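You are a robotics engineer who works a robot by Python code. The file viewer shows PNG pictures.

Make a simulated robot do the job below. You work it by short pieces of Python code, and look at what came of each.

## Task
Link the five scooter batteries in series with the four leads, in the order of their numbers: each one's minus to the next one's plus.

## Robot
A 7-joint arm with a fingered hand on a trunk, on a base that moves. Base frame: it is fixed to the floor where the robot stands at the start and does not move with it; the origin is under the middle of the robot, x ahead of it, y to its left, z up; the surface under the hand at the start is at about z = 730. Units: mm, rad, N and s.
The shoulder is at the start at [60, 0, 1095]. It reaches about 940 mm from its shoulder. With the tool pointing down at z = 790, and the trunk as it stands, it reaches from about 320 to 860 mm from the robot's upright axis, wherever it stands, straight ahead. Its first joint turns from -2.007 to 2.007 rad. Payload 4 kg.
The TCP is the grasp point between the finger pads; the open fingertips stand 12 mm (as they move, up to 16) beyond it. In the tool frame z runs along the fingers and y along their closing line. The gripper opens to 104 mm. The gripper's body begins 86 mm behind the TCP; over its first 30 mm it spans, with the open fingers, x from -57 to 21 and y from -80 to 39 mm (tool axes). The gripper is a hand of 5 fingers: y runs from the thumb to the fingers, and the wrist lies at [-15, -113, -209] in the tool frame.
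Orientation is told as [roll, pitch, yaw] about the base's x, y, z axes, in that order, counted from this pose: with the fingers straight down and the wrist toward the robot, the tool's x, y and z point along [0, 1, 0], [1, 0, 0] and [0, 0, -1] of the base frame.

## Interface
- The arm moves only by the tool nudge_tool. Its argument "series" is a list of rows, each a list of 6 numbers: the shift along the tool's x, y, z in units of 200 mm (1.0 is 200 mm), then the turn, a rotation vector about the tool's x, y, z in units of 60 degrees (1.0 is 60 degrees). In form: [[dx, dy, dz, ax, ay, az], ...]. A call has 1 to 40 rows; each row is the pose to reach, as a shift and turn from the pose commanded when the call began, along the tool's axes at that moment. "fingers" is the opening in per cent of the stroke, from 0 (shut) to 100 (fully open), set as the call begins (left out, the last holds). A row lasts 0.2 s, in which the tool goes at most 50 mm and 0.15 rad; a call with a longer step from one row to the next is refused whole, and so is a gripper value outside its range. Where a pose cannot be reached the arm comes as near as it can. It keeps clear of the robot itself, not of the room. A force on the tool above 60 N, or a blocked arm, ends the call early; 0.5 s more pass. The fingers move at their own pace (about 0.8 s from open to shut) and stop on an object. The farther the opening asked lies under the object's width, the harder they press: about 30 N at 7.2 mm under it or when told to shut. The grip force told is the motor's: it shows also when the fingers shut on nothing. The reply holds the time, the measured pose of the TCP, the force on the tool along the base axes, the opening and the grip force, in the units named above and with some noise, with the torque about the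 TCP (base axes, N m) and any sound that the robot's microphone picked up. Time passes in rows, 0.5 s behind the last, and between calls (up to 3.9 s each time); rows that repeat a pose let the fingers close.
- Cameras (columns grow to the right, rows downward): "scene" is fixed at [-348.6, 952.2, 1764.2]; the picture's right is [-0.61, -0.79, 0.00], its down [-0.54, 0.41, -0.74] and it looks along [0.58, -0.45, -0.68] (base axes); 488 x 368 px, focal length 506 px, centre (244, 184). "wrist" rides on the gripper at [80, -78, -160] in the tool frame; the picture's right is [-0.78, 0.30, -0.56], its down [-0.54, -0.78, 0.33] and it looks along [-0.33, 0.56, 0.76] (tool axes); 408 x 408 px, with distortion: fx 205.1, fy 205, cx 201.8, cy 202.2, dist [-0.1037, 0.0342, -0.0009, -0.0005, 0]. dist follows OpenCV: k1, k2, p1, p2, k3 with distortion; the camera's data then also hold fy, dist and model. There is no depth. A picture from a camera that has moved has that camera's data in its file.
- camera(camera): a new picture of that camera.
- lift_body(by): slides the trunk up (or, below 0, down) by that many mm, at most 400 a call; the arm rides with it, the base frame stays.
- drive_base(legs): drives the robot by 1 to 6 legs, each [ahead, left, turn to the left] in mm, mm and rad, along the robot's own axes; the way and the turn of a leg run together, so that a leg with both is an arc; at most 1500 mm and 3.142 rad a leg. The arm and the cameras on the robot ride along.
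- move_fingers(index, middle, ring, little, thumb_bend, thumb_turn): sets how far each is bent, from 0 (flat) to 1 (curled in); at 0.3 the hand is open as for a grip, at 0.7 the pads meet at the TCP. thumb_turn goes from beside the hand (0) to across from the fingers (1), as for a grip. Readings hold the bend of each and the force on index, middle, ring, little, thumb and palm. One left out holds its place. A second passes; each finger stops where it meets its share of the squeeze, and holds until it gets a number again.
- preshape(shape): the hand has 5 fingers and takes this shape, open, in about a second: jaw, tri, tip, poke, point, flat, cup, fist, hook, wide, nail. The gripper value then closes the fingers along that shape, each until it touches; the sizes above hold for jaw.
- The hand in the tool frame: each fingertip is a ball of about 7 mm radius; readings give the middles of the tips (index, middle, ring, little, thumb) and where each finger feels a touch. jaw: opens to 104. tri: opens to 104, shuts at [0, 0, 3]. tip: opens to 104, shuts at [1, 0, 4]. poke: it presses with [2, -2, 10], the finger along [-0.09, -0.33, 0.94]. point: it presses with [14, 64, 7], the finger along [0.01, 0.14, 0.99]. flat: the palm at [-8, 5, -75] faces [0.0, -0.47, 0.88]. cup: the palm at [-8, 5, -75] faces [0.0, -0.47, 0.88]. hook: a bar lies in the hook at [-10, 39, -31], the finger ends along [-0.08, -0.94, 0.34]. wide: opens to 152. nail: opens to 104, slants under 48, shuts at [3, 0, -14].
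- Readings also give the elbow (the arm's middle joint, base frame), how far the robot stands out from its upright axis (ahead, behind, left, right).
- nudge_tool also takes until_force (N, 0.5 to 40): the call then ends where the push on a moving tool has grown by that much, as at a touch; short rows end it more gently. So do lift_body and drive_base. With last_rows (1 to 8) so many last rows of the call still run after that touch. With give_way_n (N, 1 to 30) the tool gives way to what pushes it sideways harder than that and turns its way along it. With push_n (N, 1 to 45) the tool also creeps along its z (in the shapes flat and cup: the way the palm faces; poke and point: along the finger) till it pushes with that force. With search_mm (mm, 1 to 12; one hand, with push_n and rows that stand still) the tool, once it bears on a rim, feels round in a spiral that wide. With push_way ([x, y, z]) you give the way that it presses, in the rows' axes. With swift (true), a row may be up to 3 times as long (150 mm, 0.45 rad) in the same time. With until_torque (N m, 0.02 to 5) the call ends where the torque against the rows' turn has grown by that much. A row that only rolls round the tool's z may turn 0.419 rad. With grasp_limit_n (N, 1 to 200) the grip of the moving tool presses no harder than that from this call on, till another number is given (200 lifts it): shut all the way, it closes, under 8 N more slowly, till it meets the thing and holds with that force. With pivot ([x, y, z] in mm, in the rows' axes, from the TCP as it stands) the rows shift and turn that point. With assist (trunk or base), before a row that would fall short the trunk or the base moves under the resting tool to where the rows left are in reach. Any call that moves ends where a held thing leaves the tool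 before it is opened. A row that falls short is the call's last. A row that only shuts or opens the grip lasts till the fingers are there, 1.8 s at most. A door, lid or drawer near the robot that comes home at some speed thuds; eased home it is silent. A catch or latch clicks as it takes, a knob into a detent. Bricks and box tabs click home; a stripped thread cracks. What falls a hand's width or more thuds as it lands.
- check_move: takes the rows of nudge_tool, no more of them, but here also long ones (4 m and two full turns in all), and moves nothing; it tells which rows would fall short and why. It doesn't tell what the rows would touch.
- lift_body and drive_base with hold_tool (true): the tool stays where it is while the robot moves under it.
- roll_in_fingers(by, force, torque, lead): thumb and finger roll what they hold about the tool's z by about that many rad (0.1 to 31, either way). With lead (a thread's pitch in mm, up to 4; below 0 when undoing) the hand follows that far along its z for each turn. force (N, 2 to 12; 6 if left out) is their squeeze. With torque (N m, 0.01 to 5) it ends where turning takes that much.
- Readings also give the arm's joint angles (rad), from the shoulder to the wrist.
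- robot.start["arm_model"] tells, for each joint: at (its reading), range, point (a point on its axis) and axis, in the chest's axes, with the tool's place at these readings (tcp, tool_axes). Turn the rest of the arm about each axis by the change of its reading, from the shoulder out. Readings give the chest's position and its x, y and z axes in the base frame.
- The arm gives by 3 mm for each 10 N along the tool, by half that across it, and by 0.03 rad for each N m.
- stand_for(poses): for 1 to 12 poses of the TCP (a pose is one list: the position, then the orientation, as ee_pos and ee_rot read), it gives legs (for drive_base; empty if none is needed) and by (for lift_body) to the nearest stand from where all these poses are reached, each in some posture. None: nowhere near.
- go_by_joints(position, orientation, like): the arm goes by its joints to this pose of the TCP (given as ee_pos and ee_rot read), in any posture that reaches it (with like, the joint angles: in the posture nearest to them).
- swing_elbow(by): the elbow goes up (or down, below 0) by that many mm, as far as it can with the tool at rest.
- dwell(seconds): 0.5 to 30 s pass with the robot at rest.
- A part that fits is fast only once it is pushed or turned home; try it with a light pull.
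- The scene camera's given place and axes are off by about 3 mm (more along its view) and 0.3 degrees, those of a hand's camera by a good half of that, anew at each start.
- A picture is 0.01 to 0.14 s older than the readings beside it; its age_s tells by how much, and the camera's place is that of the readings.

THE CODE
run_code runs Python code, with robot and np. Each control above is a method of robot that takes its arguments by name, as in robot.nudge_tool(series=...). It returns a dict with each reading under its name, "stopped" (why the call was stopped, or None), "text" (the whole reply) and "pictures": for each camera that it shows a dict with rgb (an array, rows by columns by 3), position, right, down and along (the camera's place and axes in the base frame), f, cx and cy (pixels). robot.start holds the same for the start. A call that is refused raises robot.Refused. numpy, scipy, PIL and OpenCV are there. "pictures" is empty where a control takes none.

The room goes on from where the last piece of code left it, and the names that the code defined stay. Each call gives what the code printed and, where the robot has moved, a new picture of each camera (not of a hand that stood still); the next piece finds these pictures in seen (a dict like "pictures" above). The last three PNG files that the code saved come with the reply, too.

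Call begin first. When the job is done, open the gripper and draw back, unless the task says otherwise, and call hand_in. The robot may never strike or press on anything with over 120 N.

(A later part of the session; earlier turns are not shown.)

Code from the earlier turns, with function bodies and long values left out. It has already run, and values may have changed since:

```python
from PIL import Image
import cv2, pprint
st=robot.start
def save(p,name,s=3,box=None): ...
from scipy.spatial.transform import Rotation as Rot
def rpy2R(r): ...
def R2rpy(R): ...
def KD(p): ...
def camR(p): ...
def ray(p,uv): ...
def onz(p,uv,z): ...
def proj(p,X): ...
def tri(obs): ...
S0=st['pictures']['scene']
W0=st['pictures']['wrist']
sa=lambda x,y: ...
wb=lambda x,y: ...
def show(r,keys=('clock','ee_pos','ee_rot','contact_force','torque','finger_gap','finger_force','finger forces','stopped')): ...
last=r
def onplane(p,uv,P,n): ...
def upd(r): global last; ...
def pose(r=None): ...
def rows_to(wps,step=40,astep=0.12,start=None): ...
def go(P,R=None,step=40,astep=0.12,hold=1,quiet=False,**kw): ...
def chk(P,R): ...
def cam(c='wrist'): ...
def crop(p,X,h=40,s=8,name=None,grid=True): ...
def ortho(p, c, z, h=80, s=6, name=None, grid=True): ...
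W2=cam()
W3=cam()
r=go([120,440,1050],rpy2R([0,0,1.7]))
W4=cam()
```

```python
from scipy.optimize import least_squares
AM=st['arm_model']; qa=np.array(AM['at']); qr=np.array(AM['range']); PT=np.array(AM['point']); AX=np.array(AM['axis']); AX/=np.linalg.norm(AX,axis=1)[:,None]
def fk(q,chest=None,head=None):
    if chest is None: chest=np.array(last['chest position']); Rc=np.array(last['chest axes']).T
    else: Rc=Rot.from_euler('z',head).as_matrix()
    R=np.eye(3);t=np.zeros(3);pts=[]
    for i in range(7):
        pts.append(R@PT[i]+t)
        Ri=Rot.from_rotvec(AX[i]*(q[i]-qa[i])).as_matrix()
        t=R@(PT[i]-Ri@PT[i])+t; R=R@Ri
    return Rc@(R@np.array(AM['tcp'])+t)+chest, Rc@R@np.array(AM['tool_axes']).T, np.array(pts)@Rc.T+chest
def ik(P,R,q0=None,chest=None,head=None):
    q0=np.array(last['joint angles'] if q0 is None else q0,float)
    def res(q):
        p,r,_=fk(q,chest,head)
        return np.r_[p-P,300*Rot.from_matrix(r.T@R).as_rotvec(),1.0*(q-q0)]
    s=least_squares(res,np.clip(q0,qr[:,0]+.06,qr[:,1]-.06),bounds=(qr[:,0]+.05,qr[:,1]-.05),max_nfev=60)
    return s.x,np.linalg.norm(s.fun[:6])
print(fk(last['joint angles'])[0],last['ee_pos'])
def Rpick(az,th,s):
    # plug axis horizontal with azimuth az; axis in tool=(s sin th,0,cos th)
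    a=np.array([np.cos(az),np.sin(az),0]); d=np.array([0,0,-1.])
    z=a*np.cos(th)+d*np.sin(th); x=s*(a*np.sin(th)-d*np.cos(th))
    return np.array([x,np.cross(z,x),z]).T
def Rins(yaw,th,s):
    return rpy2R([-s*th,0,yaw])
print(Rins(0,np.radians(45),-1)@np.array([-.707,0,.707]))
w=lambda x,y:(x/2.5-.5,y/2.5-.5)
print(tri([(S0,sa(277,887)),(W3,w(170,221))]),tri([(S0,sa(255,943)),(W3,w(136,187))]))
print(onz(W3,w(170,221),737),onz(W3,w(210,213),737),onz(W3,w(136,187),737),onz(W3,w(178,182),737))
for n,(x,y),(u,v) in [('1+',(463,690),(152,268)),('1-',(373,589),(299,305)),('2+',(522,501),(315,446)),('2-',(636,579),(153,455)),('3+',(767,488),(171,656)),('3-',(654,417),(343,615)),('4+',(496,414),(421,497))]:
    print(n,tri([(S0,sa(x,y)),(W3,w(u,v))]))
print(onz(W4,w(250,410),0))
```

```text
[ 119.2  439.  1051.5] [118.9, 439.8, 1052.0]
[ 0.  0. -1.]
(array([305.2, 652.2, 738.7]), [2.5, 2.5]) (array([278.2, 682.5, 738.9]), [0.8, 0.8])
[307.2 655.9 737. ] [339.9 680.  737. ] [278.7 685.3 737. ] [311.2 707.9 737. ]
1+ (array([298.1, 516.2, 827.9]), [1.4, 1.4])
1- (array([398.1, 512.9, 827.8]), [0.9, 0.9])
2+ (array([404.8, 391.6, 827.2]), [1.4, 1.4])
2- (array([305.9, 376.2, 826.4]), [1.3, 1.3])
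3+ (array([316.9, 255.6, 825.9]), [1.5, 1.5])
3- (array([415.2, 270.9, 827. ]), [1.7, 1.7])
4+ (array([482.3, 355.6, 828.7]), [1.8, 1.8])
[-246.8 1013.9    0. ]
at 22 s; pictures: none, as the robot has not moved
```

```python
np.set_printoptions(precision=2,suppress=True,linewidth=150)
SK={'1-':np.array([398.1,512.9,827]),'2+':np.array([404.8,391.6,827]),'2-':np.array([305.9,376.2,827]),'3+':np.array([316.9,255.6,827]),'3-':np.array([415.2,270.9,827]),'4+':np.array([482.3,355.6,827]),'4-':np.array([584,360,827.]),'5+':np.array([634,222,827.])}
th=np.radians(45)
rng=np.random.default_rng(0)
def iks(P,R,chest=None,head=None,n=8):
    out=[]
    for i in range(n):
        q0=np.array([0,0.7,0,1.9,0,0,0.])+ (rng.normal(size=7)*np.array([.5,.2,.6,.2,1,1,1.5]) if i else 0)
        q,e=ik(P,R,q0,chest,head)
        if e<2: out.append(q)
    return out
for base in [(-154,503),(-110,560)]:
    ch=np.array([*base,1095.])
    print(base)
    for nm,P,R in [('pick',(297,697,740),Rpick(np.radians(-144),th,-1)),('ins',SK['1-']+[0,0,20],Rins(0.145,th,-1)),('ins-.5',SK['1-']+[0,0,20],Rins(-.5,th,-1))]:
        for q in iks(np.array(P,float),R,ch,0.145,4): print(nm,q,fk(q,ch,0.145)[2][3])
```

```text
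(-154, 503)
pick [-0.8   1.42 -0.48  1.09 -0.15  1.42  1.42] [ 108.07  791.12 1147.27]
pick [-0.47  1.37  0.13  1.09 -0.72  1.56  1.71] [ 184.26  708.97 1166.82]
pick [-0.09  1.58  0.91  1.09  1.72 -1.94 -1.22] [ 244.51  594.22 1091.49]
pick [-0.95  1.53 -0.8   1.09  0.19  1.43  1.23] [  65.11  821.91 1107.98]
ins [ 1.26  1.32  0.99  1.73  0.07  0.34 -0.66] [  52.33  205.97 1181.58]
ins [ 1.16  1.19  0.82  1.73  0.61  0.4  -1.09] [  76.79  235.57 1224.93]
ins [ 1.09  1.13  0.72  1.73  0.83  0.46 -1.24] [  90.09  254.52 1244.07]
ins [ 1.34  1.46  1.14  1.73  2.65 -0.38  2.93] [  31.03  187.11 1133.08]
ins-.5 [ 0.84  0.93  0.48  2.11 -0.44 -0.63  0.69] [ 119.82  331.54 1304.61]
ins-.5 [ 0.38  0.84 -0.02  2.11 -0.59 -0.81  1.17] [ 158.6   449.19 1327.77]
ins-.5 [-0.34  1.13 -0.83  2.1  -0.57 -1.19  1.83] [ 184.4   658.35 1245.24]
(-110, 560)
pick [-0.87  1.34 -0.53  1.41 -0.12  1.21  1.42] [ 128.34  857.42 1175.88]
pick [-0.65  1.26 -0.2   1.41  2.68 -1.27 -1.49] [ 182.15  805.28 1203.41]
pick [-0.14  1.34  0.54  1.41  2.03 -1.63 -1.14] [ 275.73  664.16 1174.07]
pick [ 0.11  1.58  0.98  1.41  1.64 -1.96 -1.05] [ 298.27  580.84 1091.44]
ins [ 0.67  0.94 -0.05  1.78 -1.73 -1.02  1.54] [ 192.18  426.67 1302.78]
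ins [ 0.88  0.95  0.21  1.78  1.24  0.85 -1.55] [ 159.28  376.72 1298.67]
ins [ 0.25  1.06 -0.59  1.78 -1.42 -1.4   1.54] [ 251.78  537.68 1267.23]
ins-.5 [ 1.    0.89  0.41  2.17 -0.73 -0.66  0.84] [ 127.08  361.97 1314.45]
ins-.5 [ 0.62  0.83  0.    2.17 -0.8  -0.87  1.15] [ 178.31  449.24 1330.86]
ins-.5 [ 1.15  0.96  0.57  2.17 -0.66 -0.58  0.67] [ 102.4   327.39 1297.22]
ins-.5 [ 1.42  1.17  0.87  2.17 -0.3  -0.42  0.06] [  41.43  259.73 1231.91]
at 22 s; pictures: none, as the robot has not moved
```

```python
go([400,230,1040],rpy2R([0,0,0.6]),quiet=True)
go([440,60,1040],rpy2R([0,0,0.0]),quiet=True)
def drive_to(x,y,h,**kw):
    x0,y0,h0=last['robot x, y, heading']; d=np.array([x-x0,y-y0]); hm=(h0+h)/2
    r=upd(robot.drive_base(legs=[[float(d@[np.cos(hm),np.sin(hm)]),float(d@[-np.sin(hm),np.cos(hm)]),float(h-h0)]],**kw))
    print(r['robot x, y, heading']); show(r); return r
drive_to(-70,-10,0.145)
drive_to(-150,540,0.145)
```

```text
[-70.2, -13.3, 0.147]
clock:28.4 | ee_pos:[357.1, 110.7, 1038.9] | ee_rot:[0.003, 0.002, 0.144] | contact_force:[0.4, -0.9, 0.0] | torque:[0.05, -0.01, 0.03] | finger_gap:29.9 | finger_force:0.1 | finger forces:[0.0, 0.1, 0.1, 0.0, 0.1, 0.1] | stopped:None
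[-145.8, 540.7, 0.147]
clock:31.9 | ee_pos:[277.2, 664.7, 1039.6] | ee_rot:[0.003, 0.002, 0.148] | contact_force:[0.3, 0.0, 0.0] | torque:[-0.02, 0.01, -0.06] | finger_gap:29.9 | finger_force:0.1 | finger forces:[0.1, 0.0, 0.1, 0.0, 0.0, 0.0] | stopped:None
at 32 s; pictures: scene, wrist
```

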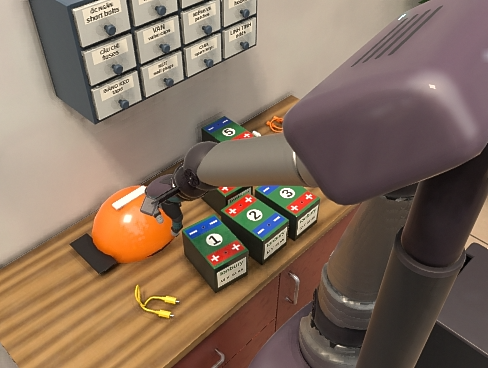

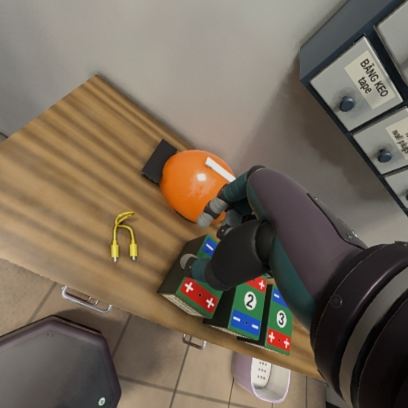

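```python
VIEWS=[]
def snap():
    r=upd(robot.nudge_tool(series=[[0]*6]*2)) if False else None
    r=robot.camera(camera='wrist'); p=r['pictures']['wrist']
    return r,p
r,p=snap(); print(r.keys())
def view():
    r=robot.camera(camera='wrist'); p=dict(r['pictures']['wrist'])
    src=r if 'ee_pos' in r else last
    p['P'],p['R']=pose(src); return p
for P,R in [((400,430,960),Rins(0.145,np.radians(20),-1)),((410,400,900),Rins(0.145,th,-1)),((400,460,880),Rins(0.145,th,-1)),((390,330,880),Rins(-0.1,th,-1)),((440,400,900),Rins(0.6,np.radians(25),-1)),((440,380,900),Rins(-0.5,np.radians(20),-1))]:
    r=go(P,R,hold=3); print(r['joint angles'])
    VIEWS.append(view())
Image.fromarray(np.vstack([np.hstack([v['rgb'] for v in VIEWS[:3]]),np.hstack([v['rgb'] for v in VIEWS[3:6]])])).save('a.png')
for v in VIEWS: print(v['R'].T@(v['position']-v['P']), (v['R'].T@camR(v))[:,2]*100)
```

```text
dict_keys(['stopped', 'text', 'taken', 'pictures'])
clock:34.9 | ee_pos:[400.1, 431.2, 960.8] | ee_rot:[0.356, -0.001, 0.145] | contact_force:[-0.2, -0.1, 0.1] | torque:[0.0, 0.0, -0.01] | finger_gap:29.9 | finger_force:0.0 | finger forces:[0.1, 0.0, 0.1, 0.0, 0.0, 0.0] | stopped:None
[1.23, 0.716, 0.771, 1.737, 0.339, 0.517, -0.833]
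clock:36.4 | ee_pos:[410.1, 397.2, 898.2] | ee_rot:[0.781, -0.002, 0.149] | contact_force:[-1.3, 0.2, 0.0] | torque:[0.02, 0.02, -0.01] | finger_gap:29.9 | finger_force:0.2 | finger forces:[0.0, 0.1, 0.0, 0.0, 0.1, 0.0] | stopped:None
[1.297, 1.129, 0.768, 1.443, 0.398, 0.822, -0.895]
clock:37.5 | ee_pos:[402.6, 461.6, 881.8] | ee_rot:[0.786, 0.005, 0.146] | contact_force:[0.0, 0.3, 0.0] | torque:[-0.01, 0.02, -0.01] | finger_gap:29.9 | finger_force:0.0 | finger forces:[0.0, 0.1, 0.0, 0.1, 0.0, 0.0] | stopped:None
[1.276, 1.129, 0.808, 1.607, 0.433, 0.642, -0.923]
clock:39.0 | ee_pos:[386.1, 329.0, 878.9] | ee_rot:[0.788, 0.0, -0.104] | contact_force:[0.0, 0.5, 0.3] | torque:[0.01, 0.02, 0.01] | finger_gap:29.9 | finger_force:0.1 | finger forces:[0.0, 0.0, 0.1, 0.1, 0.1, 0.1] | stopped:None
[1.461, 1.148, 0.764, 1.508, 0.463, 0.691, -0.925]
clock:41.1 | ee_pos:[440.1, 401.7, 900.7] | ee_rot:[0.435, 0.002, 0.598] | contact_force:[-0.2, 0.0, 0.0] | torque:[0.01, -0.02, -0.01] | finger_gap:29.9 | finger_force:0.0 | finger forces:[0.0, 0.0, 0.0, 0.0, 0.0, 0.0] | stopped:None
[1.077, 1.108, 0.728, 1.216, 0.141, 1.009, -1.063]
clock:43.8 | ee_pos:[441.4, 378.8, 899.3] | ee_rot:[0.348, -0.005, -0.501] | contact_force:[-0.2, 0.6, -0.9] | torque:[0.0, 0.02, -0.02] | finger_gap:29.9 | finger_force:0.0 | finger forces:[0.1, 0.0, 0.0, 0.0, 0.0, 0.0] | stopped:None
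[0.984, 0.737, 0.494, 1.808, 0.517, -0.007, -0.471]
[  78.87  -78.68 -161.09] [-33.39  55.63  76.1 ]
[  79.86  -78.61 -161.69] [-33.42  55.56  76.13]
[  79.44  -77.87 -160.91] [-33.44  55.44  76.21]
[  78.96  -79.03 -161.38] [-33.51  55.68  76.01]
[  79.44  -79.36 -160.4 ] [-33.29  55.59  76.17]
[  79.54  -77.76 -161.34] [-33.34  55.56  76.17]
at 44 s; pictures: scene, wrist, a.png
```

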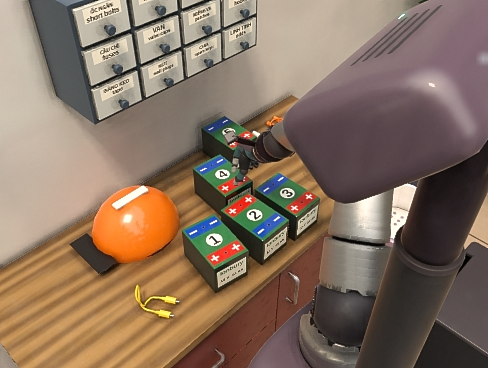

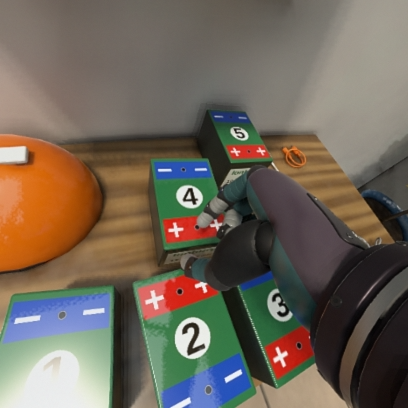

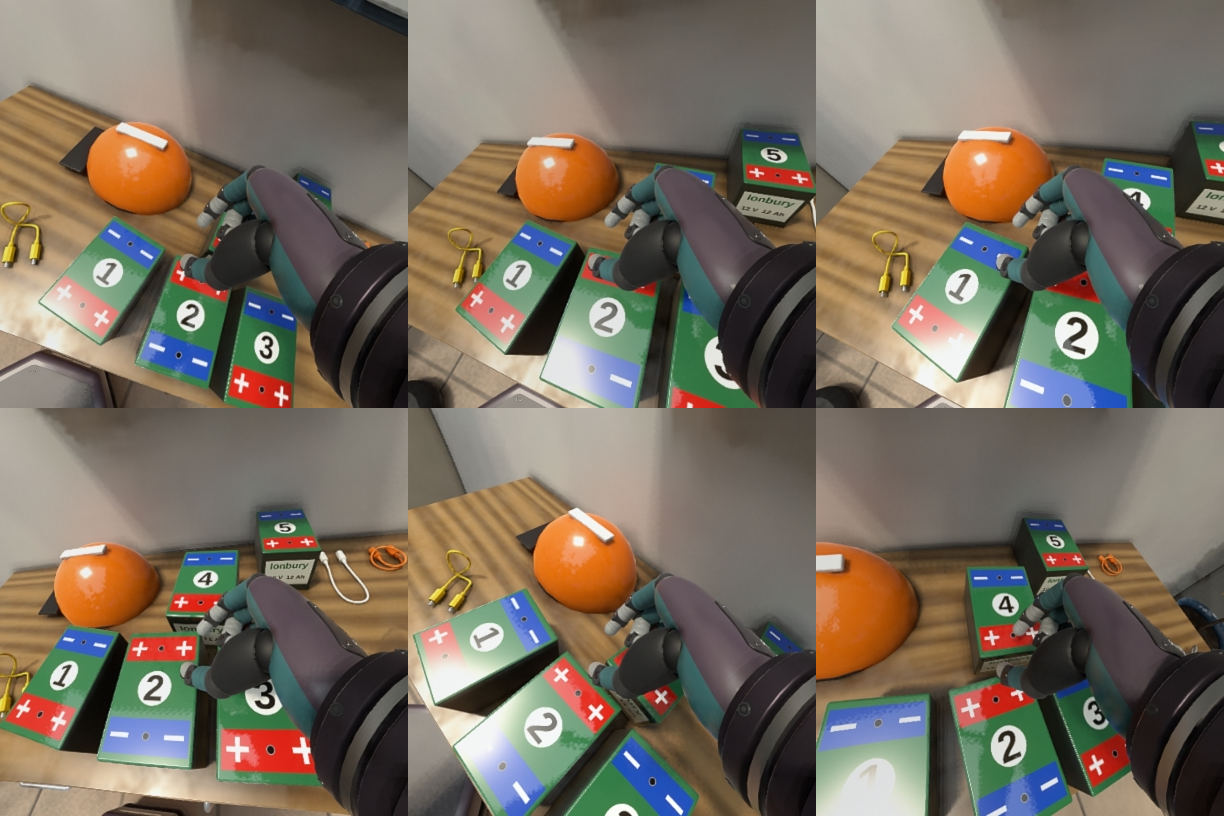

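```python
SK['1+']=np.array([298.1,516.2,827]);SK['5-']=np.array([733.5,231,827])
def findsock(p,X,h=9):
    a=ortho(p,X,X[2],h,5,grid=False).astype(float)
    g=a.max(axis=2); bg=np.median(g); gs=cv2.GaussianBlur(g,(0,0),5)
    i,j=np.unravel_index(np.argmin(gs),gs.shape)
    ii,jj=np.indices(g.shape)
    for _ in range(3):
        wv=np.clip(bg-g-0.35*(bg-gs.min()),0,None)*((ii-i)**2+(jj-j)**2<24**2)
        i,j=(wv*ii).sum()/wv.sum(),(wv*jj).sum()/wv.sum()
    Y=np.array([X[0]+h-i/5,X[1]+h-j/5,X[2]])
    a=a.astype('u1'); cv2.circle(a,(int(j),int(i)),1,(0,255,0),-1)
    return Y,proj(p,Y)[0],a
use={0:['1-','2-','3+','3-'],1:['1+','1-','5+'],2:['1-','2+','2-'],3:['1+','1-','2+','2-','3+','4-','5+'],4:['1-','2+','3-'],5:['1-','2+','2-','3+','4-','5+']}
OBS=[];tiles=[]
for k,ns in use.items():
    for n in ns:
        Y,uv,a=findsock(VIEWS[k],SK[n]); OBS.append((VIEWS[k],n,uv)); cv2.putText(a,f'{k}:{n}',(2,12),0,.4,(255,255,0),1); tiles.append(a); print(k,n,Y-SK[n])
for p,ns in [(W3,['1+','1-','2+','2-','3+','3-','4+']),(W0,['5+'])]:
  for n in ns:
    Y,uv,a=findsock(p,SK[n]); OBS.append((p,n,uv)); cv2.putText(a,f'W:{n}',(2,12),0,.4,(255,255,0),1); tiles.append(a); print('W',n,Y-SK[n])
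while len(tiles)%9: tiles.append(tiles[0]*0)
Image.fromarray(np.vstack([np.hstack(tiles[i:i+9]) for i in range(0,len(tiles),9)])).save('a.png')
```

```text
0 1- [ 0.92 -1.51  0.  ]
0 2- [ 0.42 -1.22  0.  ]
0 3+ [ 0.36 -1.07  0.  ]
0 3- [ 0.72 -1.37  0.  ]
1 1+ [ 1.16 -2.69  0.  ]
1 1- [ 1.05 -2.23  0.  ]
1 5+ [-1.67  1.06  0.  ]
2 1- [ 1.98 -1.12  0.  ]
2 2+ [ 1.54 -1.21  0.  ]
2 2- [-5.01 -5.33  0.  ]
3 1+ [ 0.79 -3.05  0.  ]
3 1- [ 0.56 -2.52  0.  ]
3 2+ [ 0.06 -2.45  0.  ]
3 2- [ 0.27 -2.1   0.  ]
3 3+ [ 0.16 -1.76  0.  ]
3 4- [-0.58 -1.45  0.  ]
3 5+ [-2.44  0.47  0.  ]
4 1- [ 0.74 -0.37  0.  ]
4 2+ [ 0.24 -0.5   0.  ]
4 3- [ 0.7  -0.35  0.  ]
5 1- [ 1.06 -3.45  0.  ]
5 2+ [ 0.78 -3.41  0.  ]
5 2- [ 0.77 -3.08  0.  ]
5 3+ [ 1.06 -2.77  0.  ]
5 4- [ 0.36 -2.17  0.  ]
5 5+ [-1.15 -0.    0.  ]
W 1+ [1.19 1.02 0.  ]
W 1- [1.42 1.32 0.  ]
W 2+ [1.23 0.67 0.  ]
W 2- [1.23 0.93 0.  ]
W 3+ [1.54 0.47 0.  ]
W 3- [2.16 0.2  0.  ]
W 4+ [2.73 1.11 0.  ]
W 5+ [1.63 0.23 0.  ]
at 44 s; pictures: a.png
```

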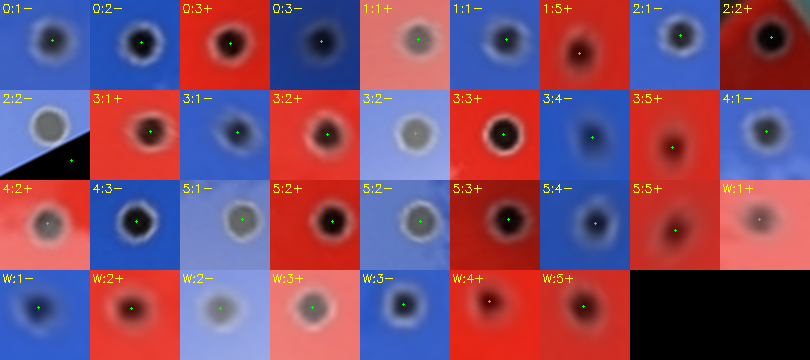

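```python
OBS=[o for o in OBS if not (o[0] is VIEWS[2] and o[1]=='2-')]
def corr(p,c):
    q=dict(p); M=camR(p); q['position']=np.array(p['position'])+M@c[:3]; M2=M@Rot.from_rotvec(c[3:6]/1000).as_matrix()
    q['right'],q['down'],q['along']=M2.T; return q
def fit(OBS):
    names=sorted({o[1] for o in OBS})
    def res(x):
        out=[]
        for p,n,uv in OBS:
            i=names.index(n); X=np.r_[x[7+2*i:9+2*i],x[6]]
            out+=list((proj(corr(p,x[:6]),X)[0]-uv)/0.3)
        return np.r_[out,x[:3]/2,x[3:6]/3]
    x0=np.r_[np.zeros(6),827,np.concatenate([SK[n][:2] for n in names])]
    s=least_squares(res,x0,loss='soft_l1'); x=s.x
    sd=np.sqrt(np.diag(np.linalg.inv(s.jac.T@s.jac)))
    print('cam',x[:6],sd[:7],'z',x[6],'rms px',0.3*np.sqrt(np.mean(s.fun[:-6]**2)))
    for i,n in enumerate(names): SK[n]=np.r_[x[7+2*i:9+2*i],x[6]]; print(n,SK[n])
    return x[:6]
CC=fit(OBS)
for p,n,uv in OBS: print(n,(onz(corr(p,CC),uv,SK[n][2])-SK[n])[:2],end='; ')
```

```text
cam [-0.69  0.99 -2.38 -1.05 -2.53 -3.6 ] [0.68 0.58 0.43 1.43 2.18 0.99 0.5 ] z 827.2893147580205 rms px 0.3192474541611984
1+ [295.68 514.06 827.29]
1- [396.28 511.51 827.29]
2+ [403.15 389.91 827.29]
2- [303.78 374.44 827.29]
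3+ [315.28 253.69 827.29]
3- [414.16 268.98 827.29]
4+ [482.29 354.78 827.29]
4- [582.45 360.18 827.29]
5+ [631.52 223.6  827.29]
1- [-0.31  0.21]; 2- [-0.22  0.09]; 3+ [-0.26 -0.01]; 3- [-0.25  0.26]; 1+ [ 0.28 -0.62]; 1- [-0.02 -0.49]; 5+ [ 0.22 -0.3 ]; 1- [1.28 0.48]; 2+ [1.26 0.17]; 1+ [-0.23  0.07]; 1- [-0.62  0.25]; 2+ [-0.7   0.16]; 2- [-0.39  0.07]; 3+ [-0.41  0.06]; 4- [-0.56 -0.05]; 5+ [-0.64  0.08]; 1- [-0.35  0.22]; 2+ [-0.48  0.04]; 3- [-0.07 -0.05]; 1- [ 0.3  -0.06]; 2+ [ 0.35 -0.18]; 2- [ 0.45 -0.28]; 3+ [ 0.79 -0.23]; 4- [ 0.3  -0.09]; 5+ [0.15 0.72]; 1+ [0.32 0.57]; 1- [-0.1   0.31]; 2+ [0.   0.22]; 2- [0.47 0.34]; 3+ [ 0.66 -0.04]; 3- [0.8  0.01]; 4+ [0. 0.]; 5+ [-0.14 -0.03];
at 44 s; pictures: none, as the robot has not moved
```

```python
def view():
    p=corr(robot.camera(camera='wrist')['pictures']['wrist'],CC); p['P'],p['R']=pose(); return p
go([400,450,960],rpy2R([0,0,-0.2]),quiet=True)
go([330,640,930],rpy2R([0,0,-0.2]),hold=2,quiet=True)
Y1=view()
Rp=Rpick(np.radians(-144),th,-1)
print(R2rpy(Rp))
chk([300,700,900],Rp)
ortho(Y1,(335,705),737,70,7,'a.png')
print(last['joint angles'])
```

```text
[-0.79  0.   -0.94]
every row is in reach
fingertips at the last pose, as now bent (base frame): [[310.0, 678.0, 896.0], [318.0, 718.0, 938.0], [312.0, 717.0, 955.0], [309.0, 716.0, 967.0], [284.0, 716.0, 896.0]]
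[-0.894, 0.471, -0.841, 2.187, 0.428, 0.056, 0.143]
at 48 s; pictures: scene, wrist, a.png
```

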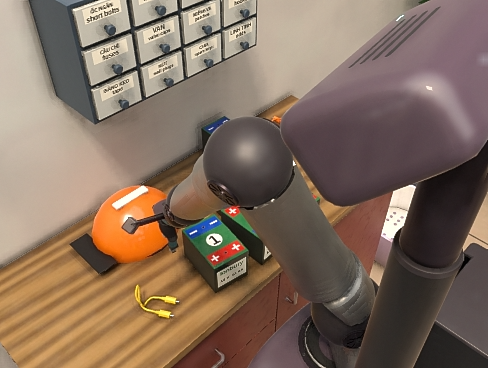

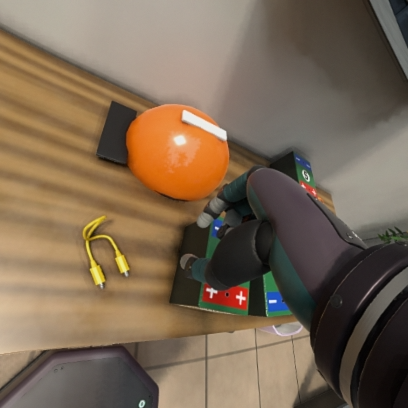

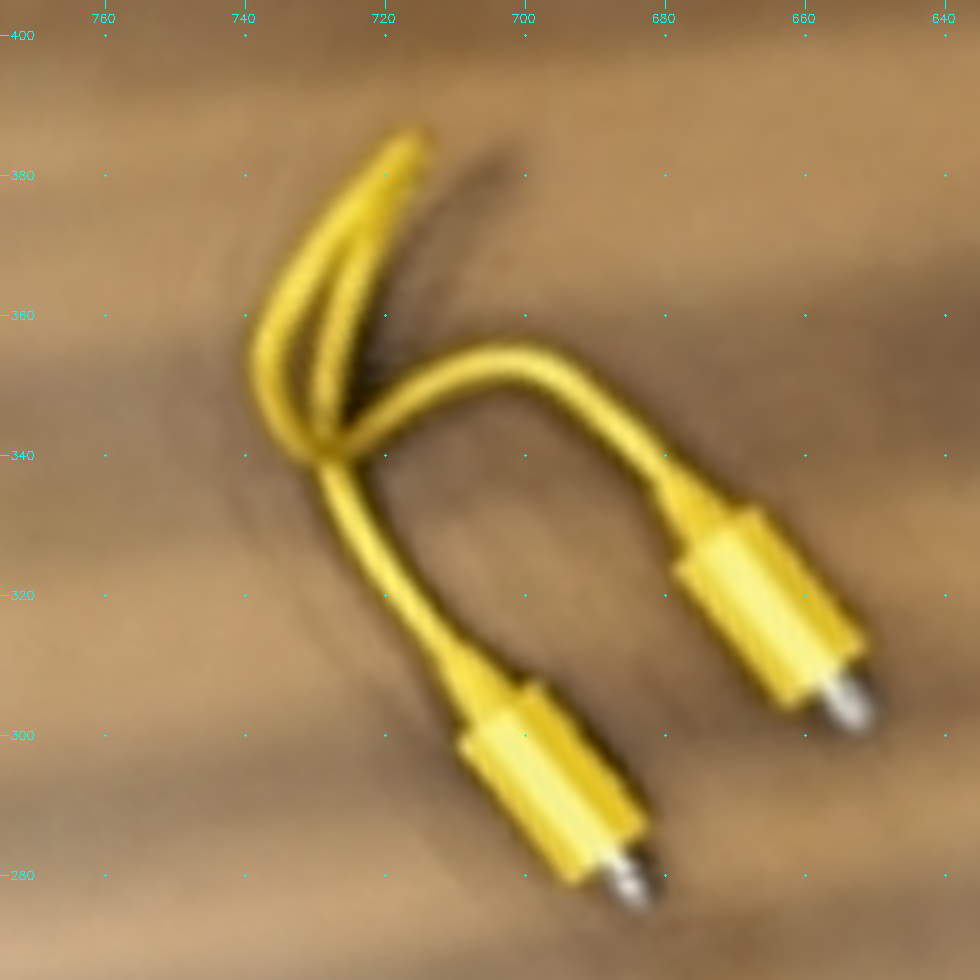

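```python
Rp=Rpick(np.radians(-143),th,-1)
go([300,700,900],Rp,quiet=True)
go([285,690,790],Rp,hold=3,fingers=26)
print(last['joint angles'],last['elbow'],last['fingertips'])
Y2=view()
a=ortho(Y2,(305,685),737,45,8); b=ortho(Y1,(305,685),737,45,8)
Image.fromarray(np.hstack([a,b])).save('a.png')
```

```text
clock:51.9 | ee_pos:[285.6, 689.3, 792.0] | ee_rot:[-0.782, -0.005, -0.922] | contact_force:[0.4, 0.6, -0.4] | torque:[0.02, -0.02, -0.05] | finger_gap:27.7 | finger_force:0.0 | finger forces:[0.0, 0.0, 0.0, 0.0, 0.0, 0.0] | stopped:None
[-1.126, 1.531, -1.091, 1.391, 0.424, 1.333, 0.955] [11.6, 884.5, 1106.7] [[-0.9, 19.9, 4.4], [-8.3, -4.0, -46.6], [-24.7, -7.3, -54.2], [-36.0, -8.0, -62.0], [-0.1, -20.8, 2.9]]
at 52 s; pictures: scene, wrist, a.png
```

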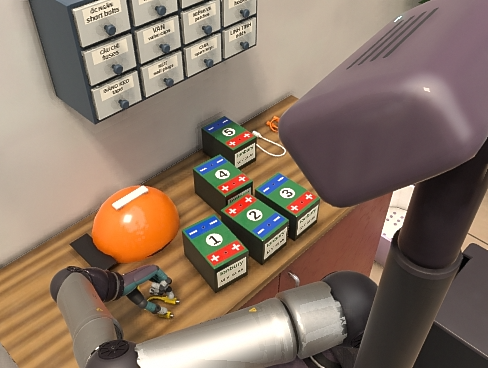

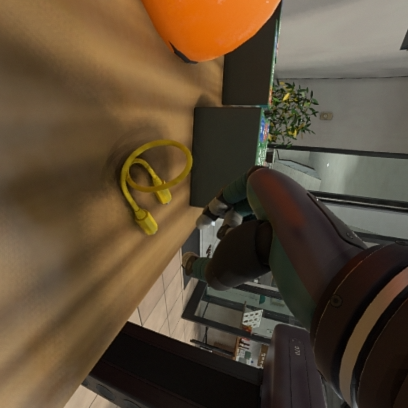

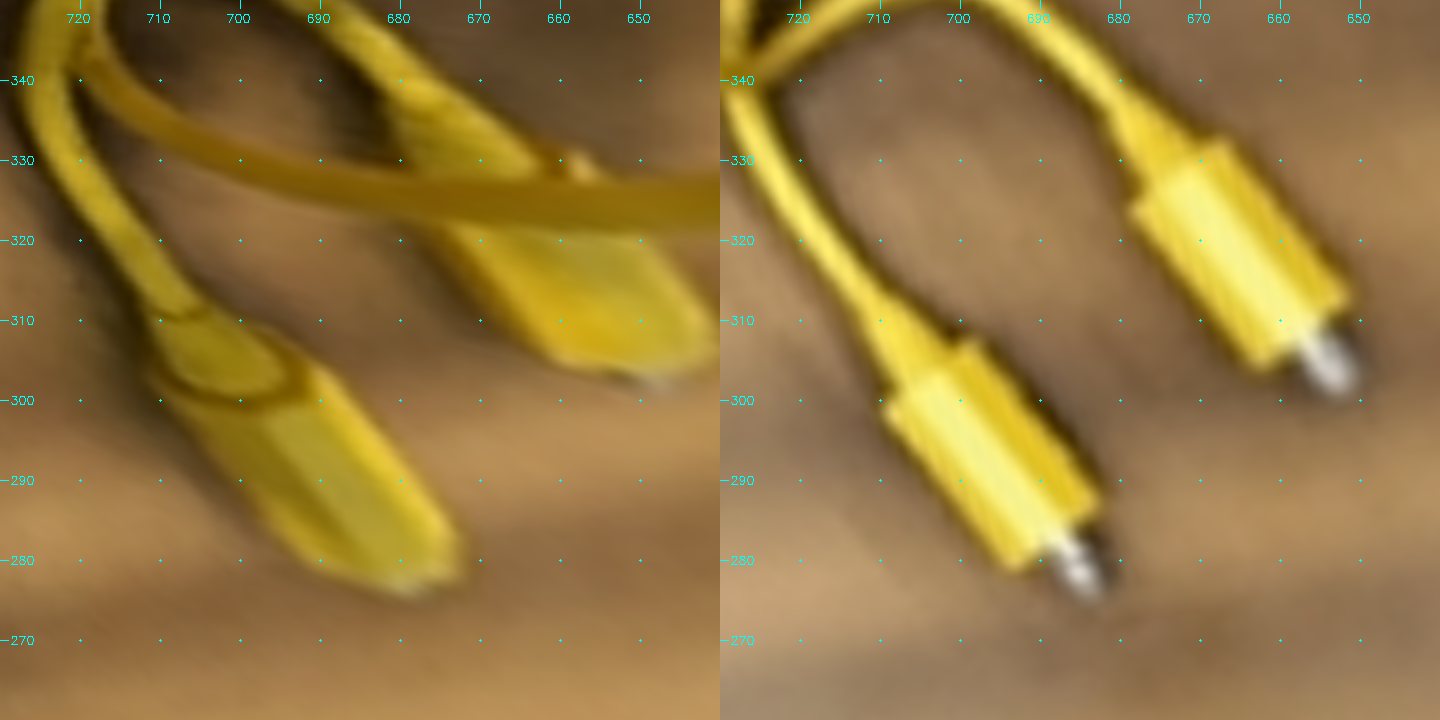

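```python
LB=25.;RB=7.0;LP=10.;LS=10.
def frame(a,up):
    a=np.array(a,float)/np.linalg.norm(a); e1=np.array(up,float)-a*(a@up); e1/=np.linalg.norm(e1); return a,e1,np.cross(a,e1)
def plugpts(C,a,up=(0,0,1.)):
    a,e1,e2=frame(a,np.array(up,float)); an=np.radians(np.arange(8)*45+22.5)
    ring=lambda s,r: C+a*s+r*(np.cos(an)[:,None]*e1+np.sin(an)[:,None]*e2)
    return [(ring(-LB/2,RB),ring(LB/2,RB)),(ring(-LB/2-LS,2.7),ring(-LB/2,4.3)),(ring(LB/2,2),ring(LB/2+LP,2))]
def overlay(p,C,a,up=(0,0,1.),h=25,s=14,extra=None,col=(255,0,255)):
    C=np.array(C,float); u,v=proj(p,C)[0]; x0,y0=int(round(u))-h,int(round(v))-h
    im=crop(p,C,h,s); T=lambda X:np.round((proj(p,X)-[x0,y0]+.5)*s-.5).astype(np.int32)
    for k,(r1,r2) in enumerate(plugpts(C,a,up)):
        cv2.polylines(im,[cv2.convexHull(T(np.vstack([r1,r2])))],True,col,1)
        if k<2: cv2.polylines(im,[T(r1)],True,col,1)
    if extra is not None:
        for e in T(extra): cv2.drawMarker(im,tuple(int(t) for t in e),(0,255,0),0,12,1)
    return im
def A(az): return np.array([np.cos(np.radians(az)),np.sin(np.radians(az)),0])
C=np.array([293,696,736.5])
Image.fromarray(np.hstack([overlay(Y1,C,A(-143)),overlay(Y2,C,A(-143))])).save('a.png')
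```

```text
at 52 s; pictures: a.png
```

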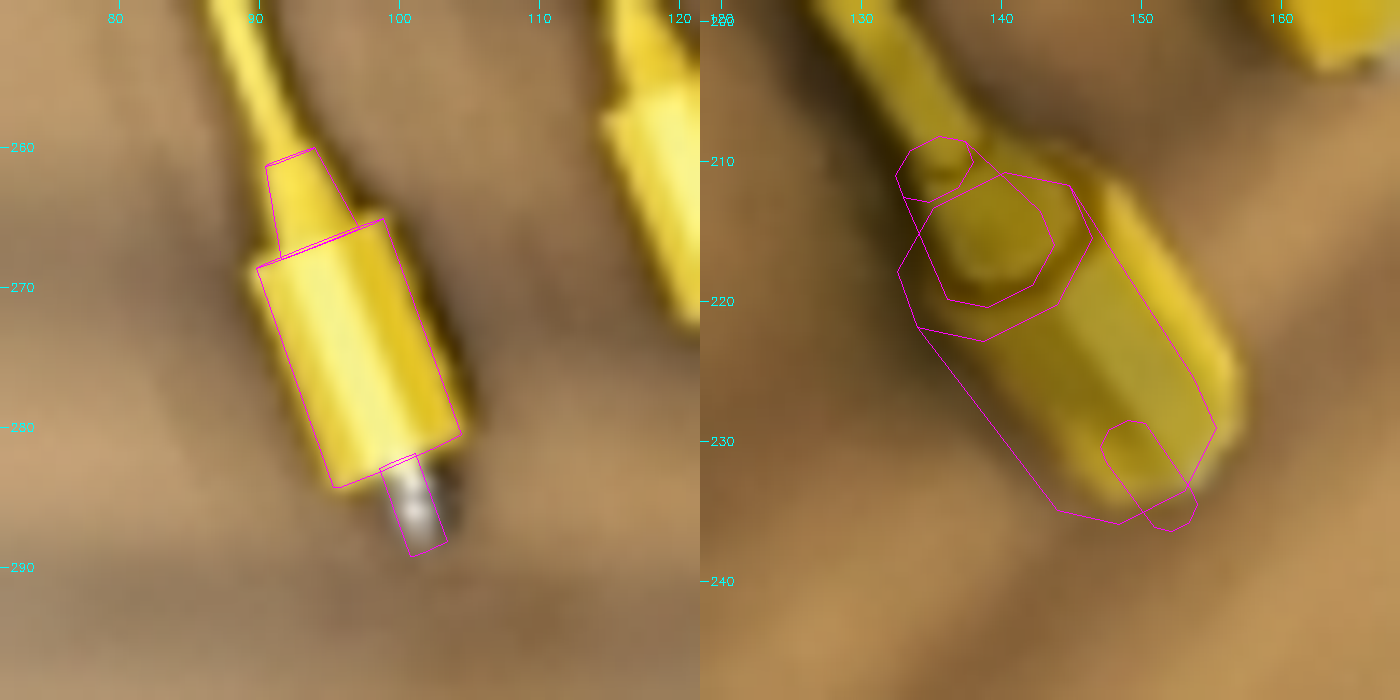

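```python
LB=26.;RB=7.5
C,e=tri([(Y1,(97.1,274.5)),(Y2,(145.5,221.9))]);print(C,e)
TIP=np.array([0,0,3.3])
def tcp_for(X,R,off=TIP): return np.array(X)-R@off
G=C-A(-143)*3+[0,0,1.5]
go(tcp_for(G+[0,0,22],Rp),Rp,step=10,hold=3)
Y3=view()
tips=lambda p: p['P']+np.array(last['fingertips'])[[0,4]]@p['R'].T
Image.fromarray(np.hstack([overlay(Y1,C,A(-143)),overlay(Y3,C,A(-143),h=50,s=7,extra=tips(Y3))])).save('a.png')
```

```text
[294.   695.66 737.13] [1.0, 1.0]
clock:53.4 | ee_pos:[297.7, 699.5, 761.6] | ee_rot:[-0.786, 0.005, -0.932] | contact_force:[-0.2, 0.7, -0.4] | torque:[0.01, 0.02, -0.01] | finger_gap:27.9 | finger_force:0.0 | finger forces:[0.1, 0.1, 0.1, 0.0, 0.0, 0.0] | stopped:None
at 53 s; pictures: scene, wrist, a.png
```

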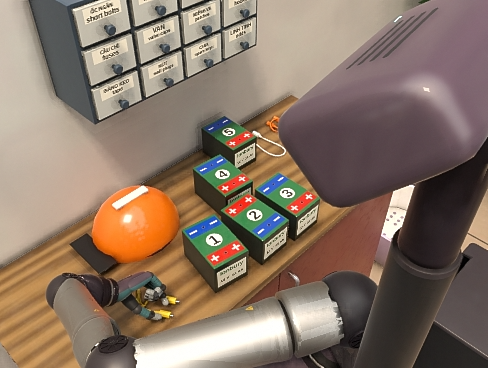

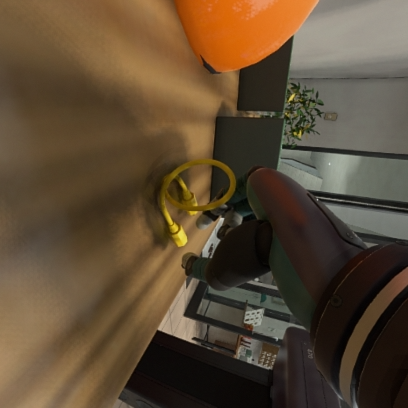

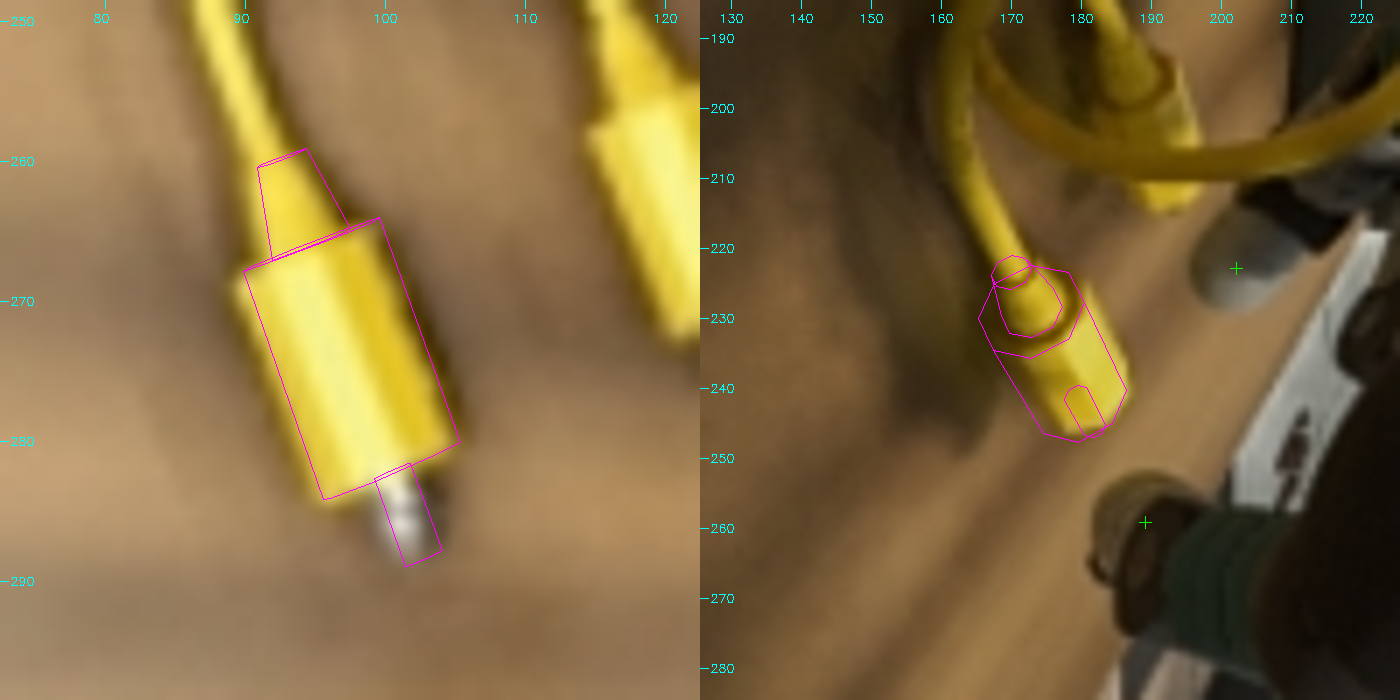

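```python
C=np.array([293.2,695.5,737.3])
G=C-A(-143)*3
r=go(tcp_for(G+[0,0,-1.5],Rp),Rp,step=3,hold=1,until_force=2.5)
Y4=view(); print(tips(Y4), last['fingertips'])
Image.fromarray(overlay(Y4,C,A(-143),h=50,s=9,extra=tips(Y4))).save('a.png')
```

```text
clock:55.8 | ee_pos:[298.3, 698.6, 741.7] | ee_rot:[-0.785, -0.006, -0.923] | contact_force:[-0.4, 0.0, 2.2] | torque:[0.0, 0.0, 0.0] | finger_gap:28.4 | finger_force:0.1 | finger forces:[0.0, 0.0, 0.0, 0.0, 0.8, 0.1] | stopped:stopped in row 9: the force on the tool changed by as much as was asked; the commanded pose now lies on the row's line, as far along as the tool got
[[308.25 680.41 739.49]
 [283.96 713.45 740.23]] [[-0.5, 20.5, 3.8], [-8.3, -4.0, -46.6], [-24.7, -7.3, -54.2], [-36.0, -8.0, -62.0], [-0.8, -20.5, 2.7]]
at 56 s; pictures: scene, wrist, a.png
```

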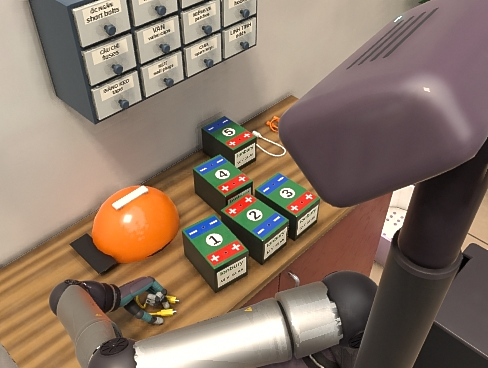

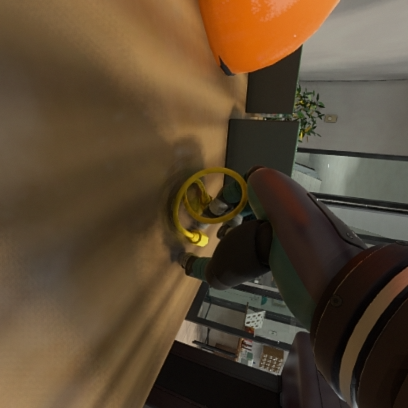

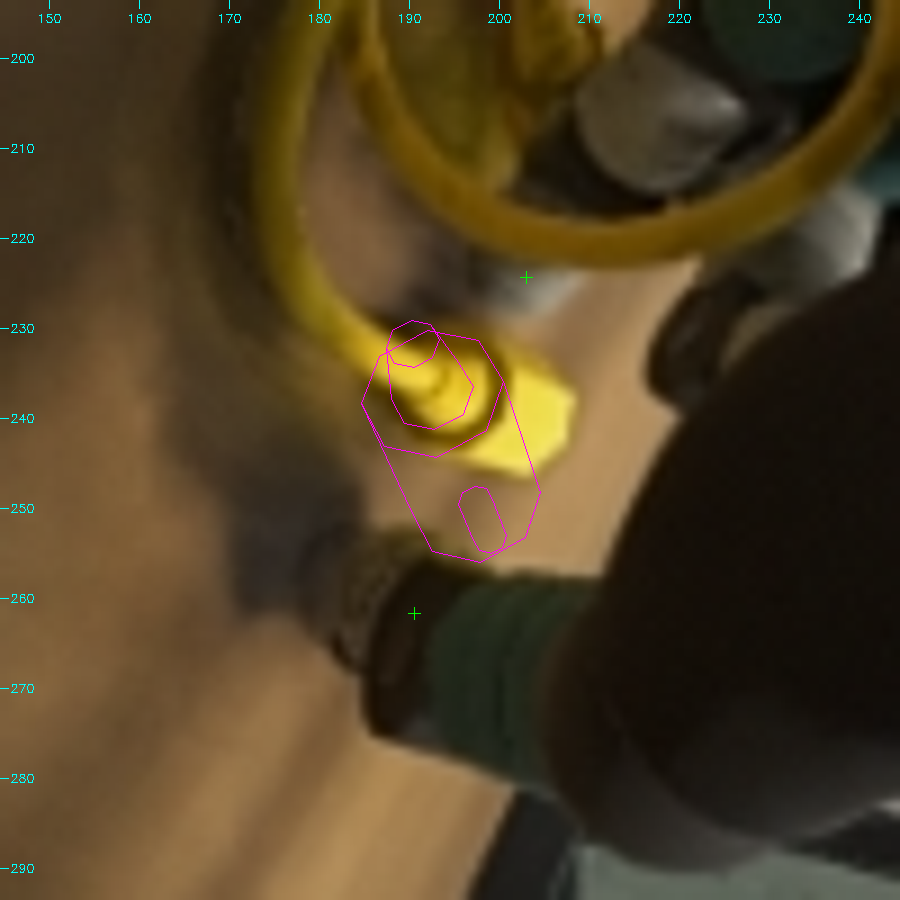

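```python
Sx=cam('scene')
a=ortho(Sx,(315,690),737,70,5); b=ortho(S0,(315,690),737,70,5)
Image.fromarray(np.hstack([a,b])).save('a.png')
print(onz(Y4,(194.5,237.3),737.3),onz(Y4,(201.5,240),737.3))
Image.fromarray(np.hstack([overlay(Y4,C+[1,-4,0],A(-120),h=25,s=14),crop(Y4,(200,215),70,5)])).save('b.png')
```

```text
[301.01 697.91 737.3 ] [287.85 675.58 737.3 ]
at 56 s; pictures: a.png, b.png
```

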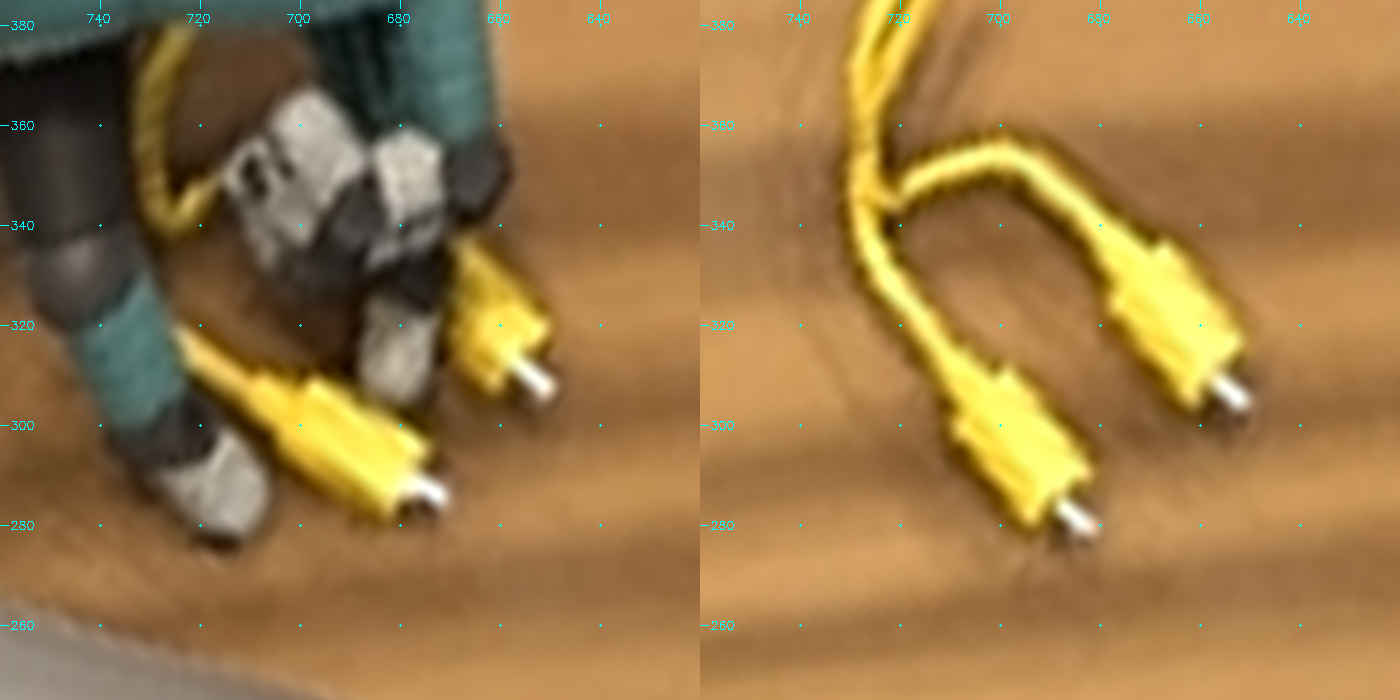

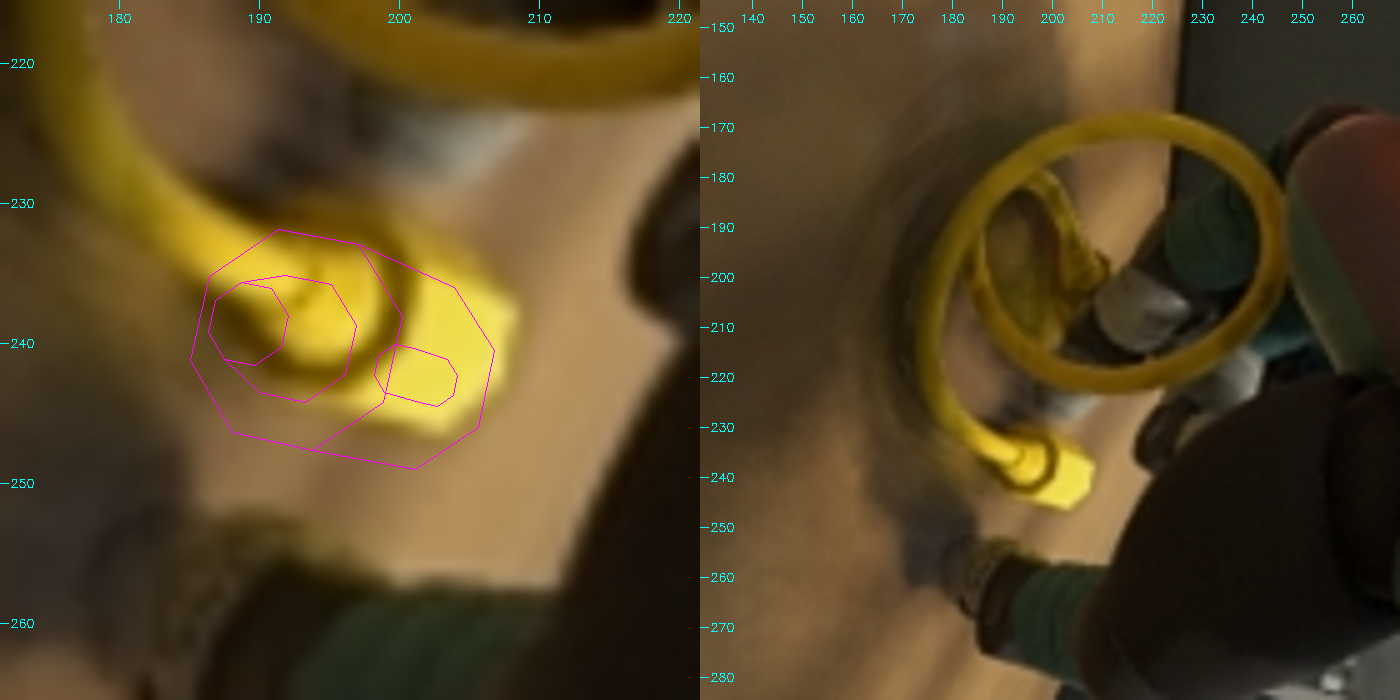

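```python
az=-121;C=np.array([294.0,687.5,737.3]);Rp=Rpick(np.radians(az),th,-1)
G=C-A(az)*3
r=go(tcp_for(G+[0,0,6],Rp),Rp,step=4,astep=0.05,hold=3)
Y5=view();Sx=cam('scene')
a=ortho(Sx,(315,690),737,70,5)
Image.fromarray(np.hstack([a,overlay(Y5,C,A(az),h=25,s=14,extra=tips(Y5))])).save('a.png')
```

```text
clock:58.3 | ee_pos:[297.5, 691.7, 743.5] | ee_rot:[-0.784, 0.002, -0.541] | contact_force:[0.0, 0.1, 0.4] | torque:[-0.02, 0.06, 0.0] | finger_gap:29.7 | finger_force:0.0 | finger forces:[0.1, 0.0, 0.1, 0.1, 0.0, 0.0] | stopped:None
at 58 s; pictures: scene, wrist, a.png
```

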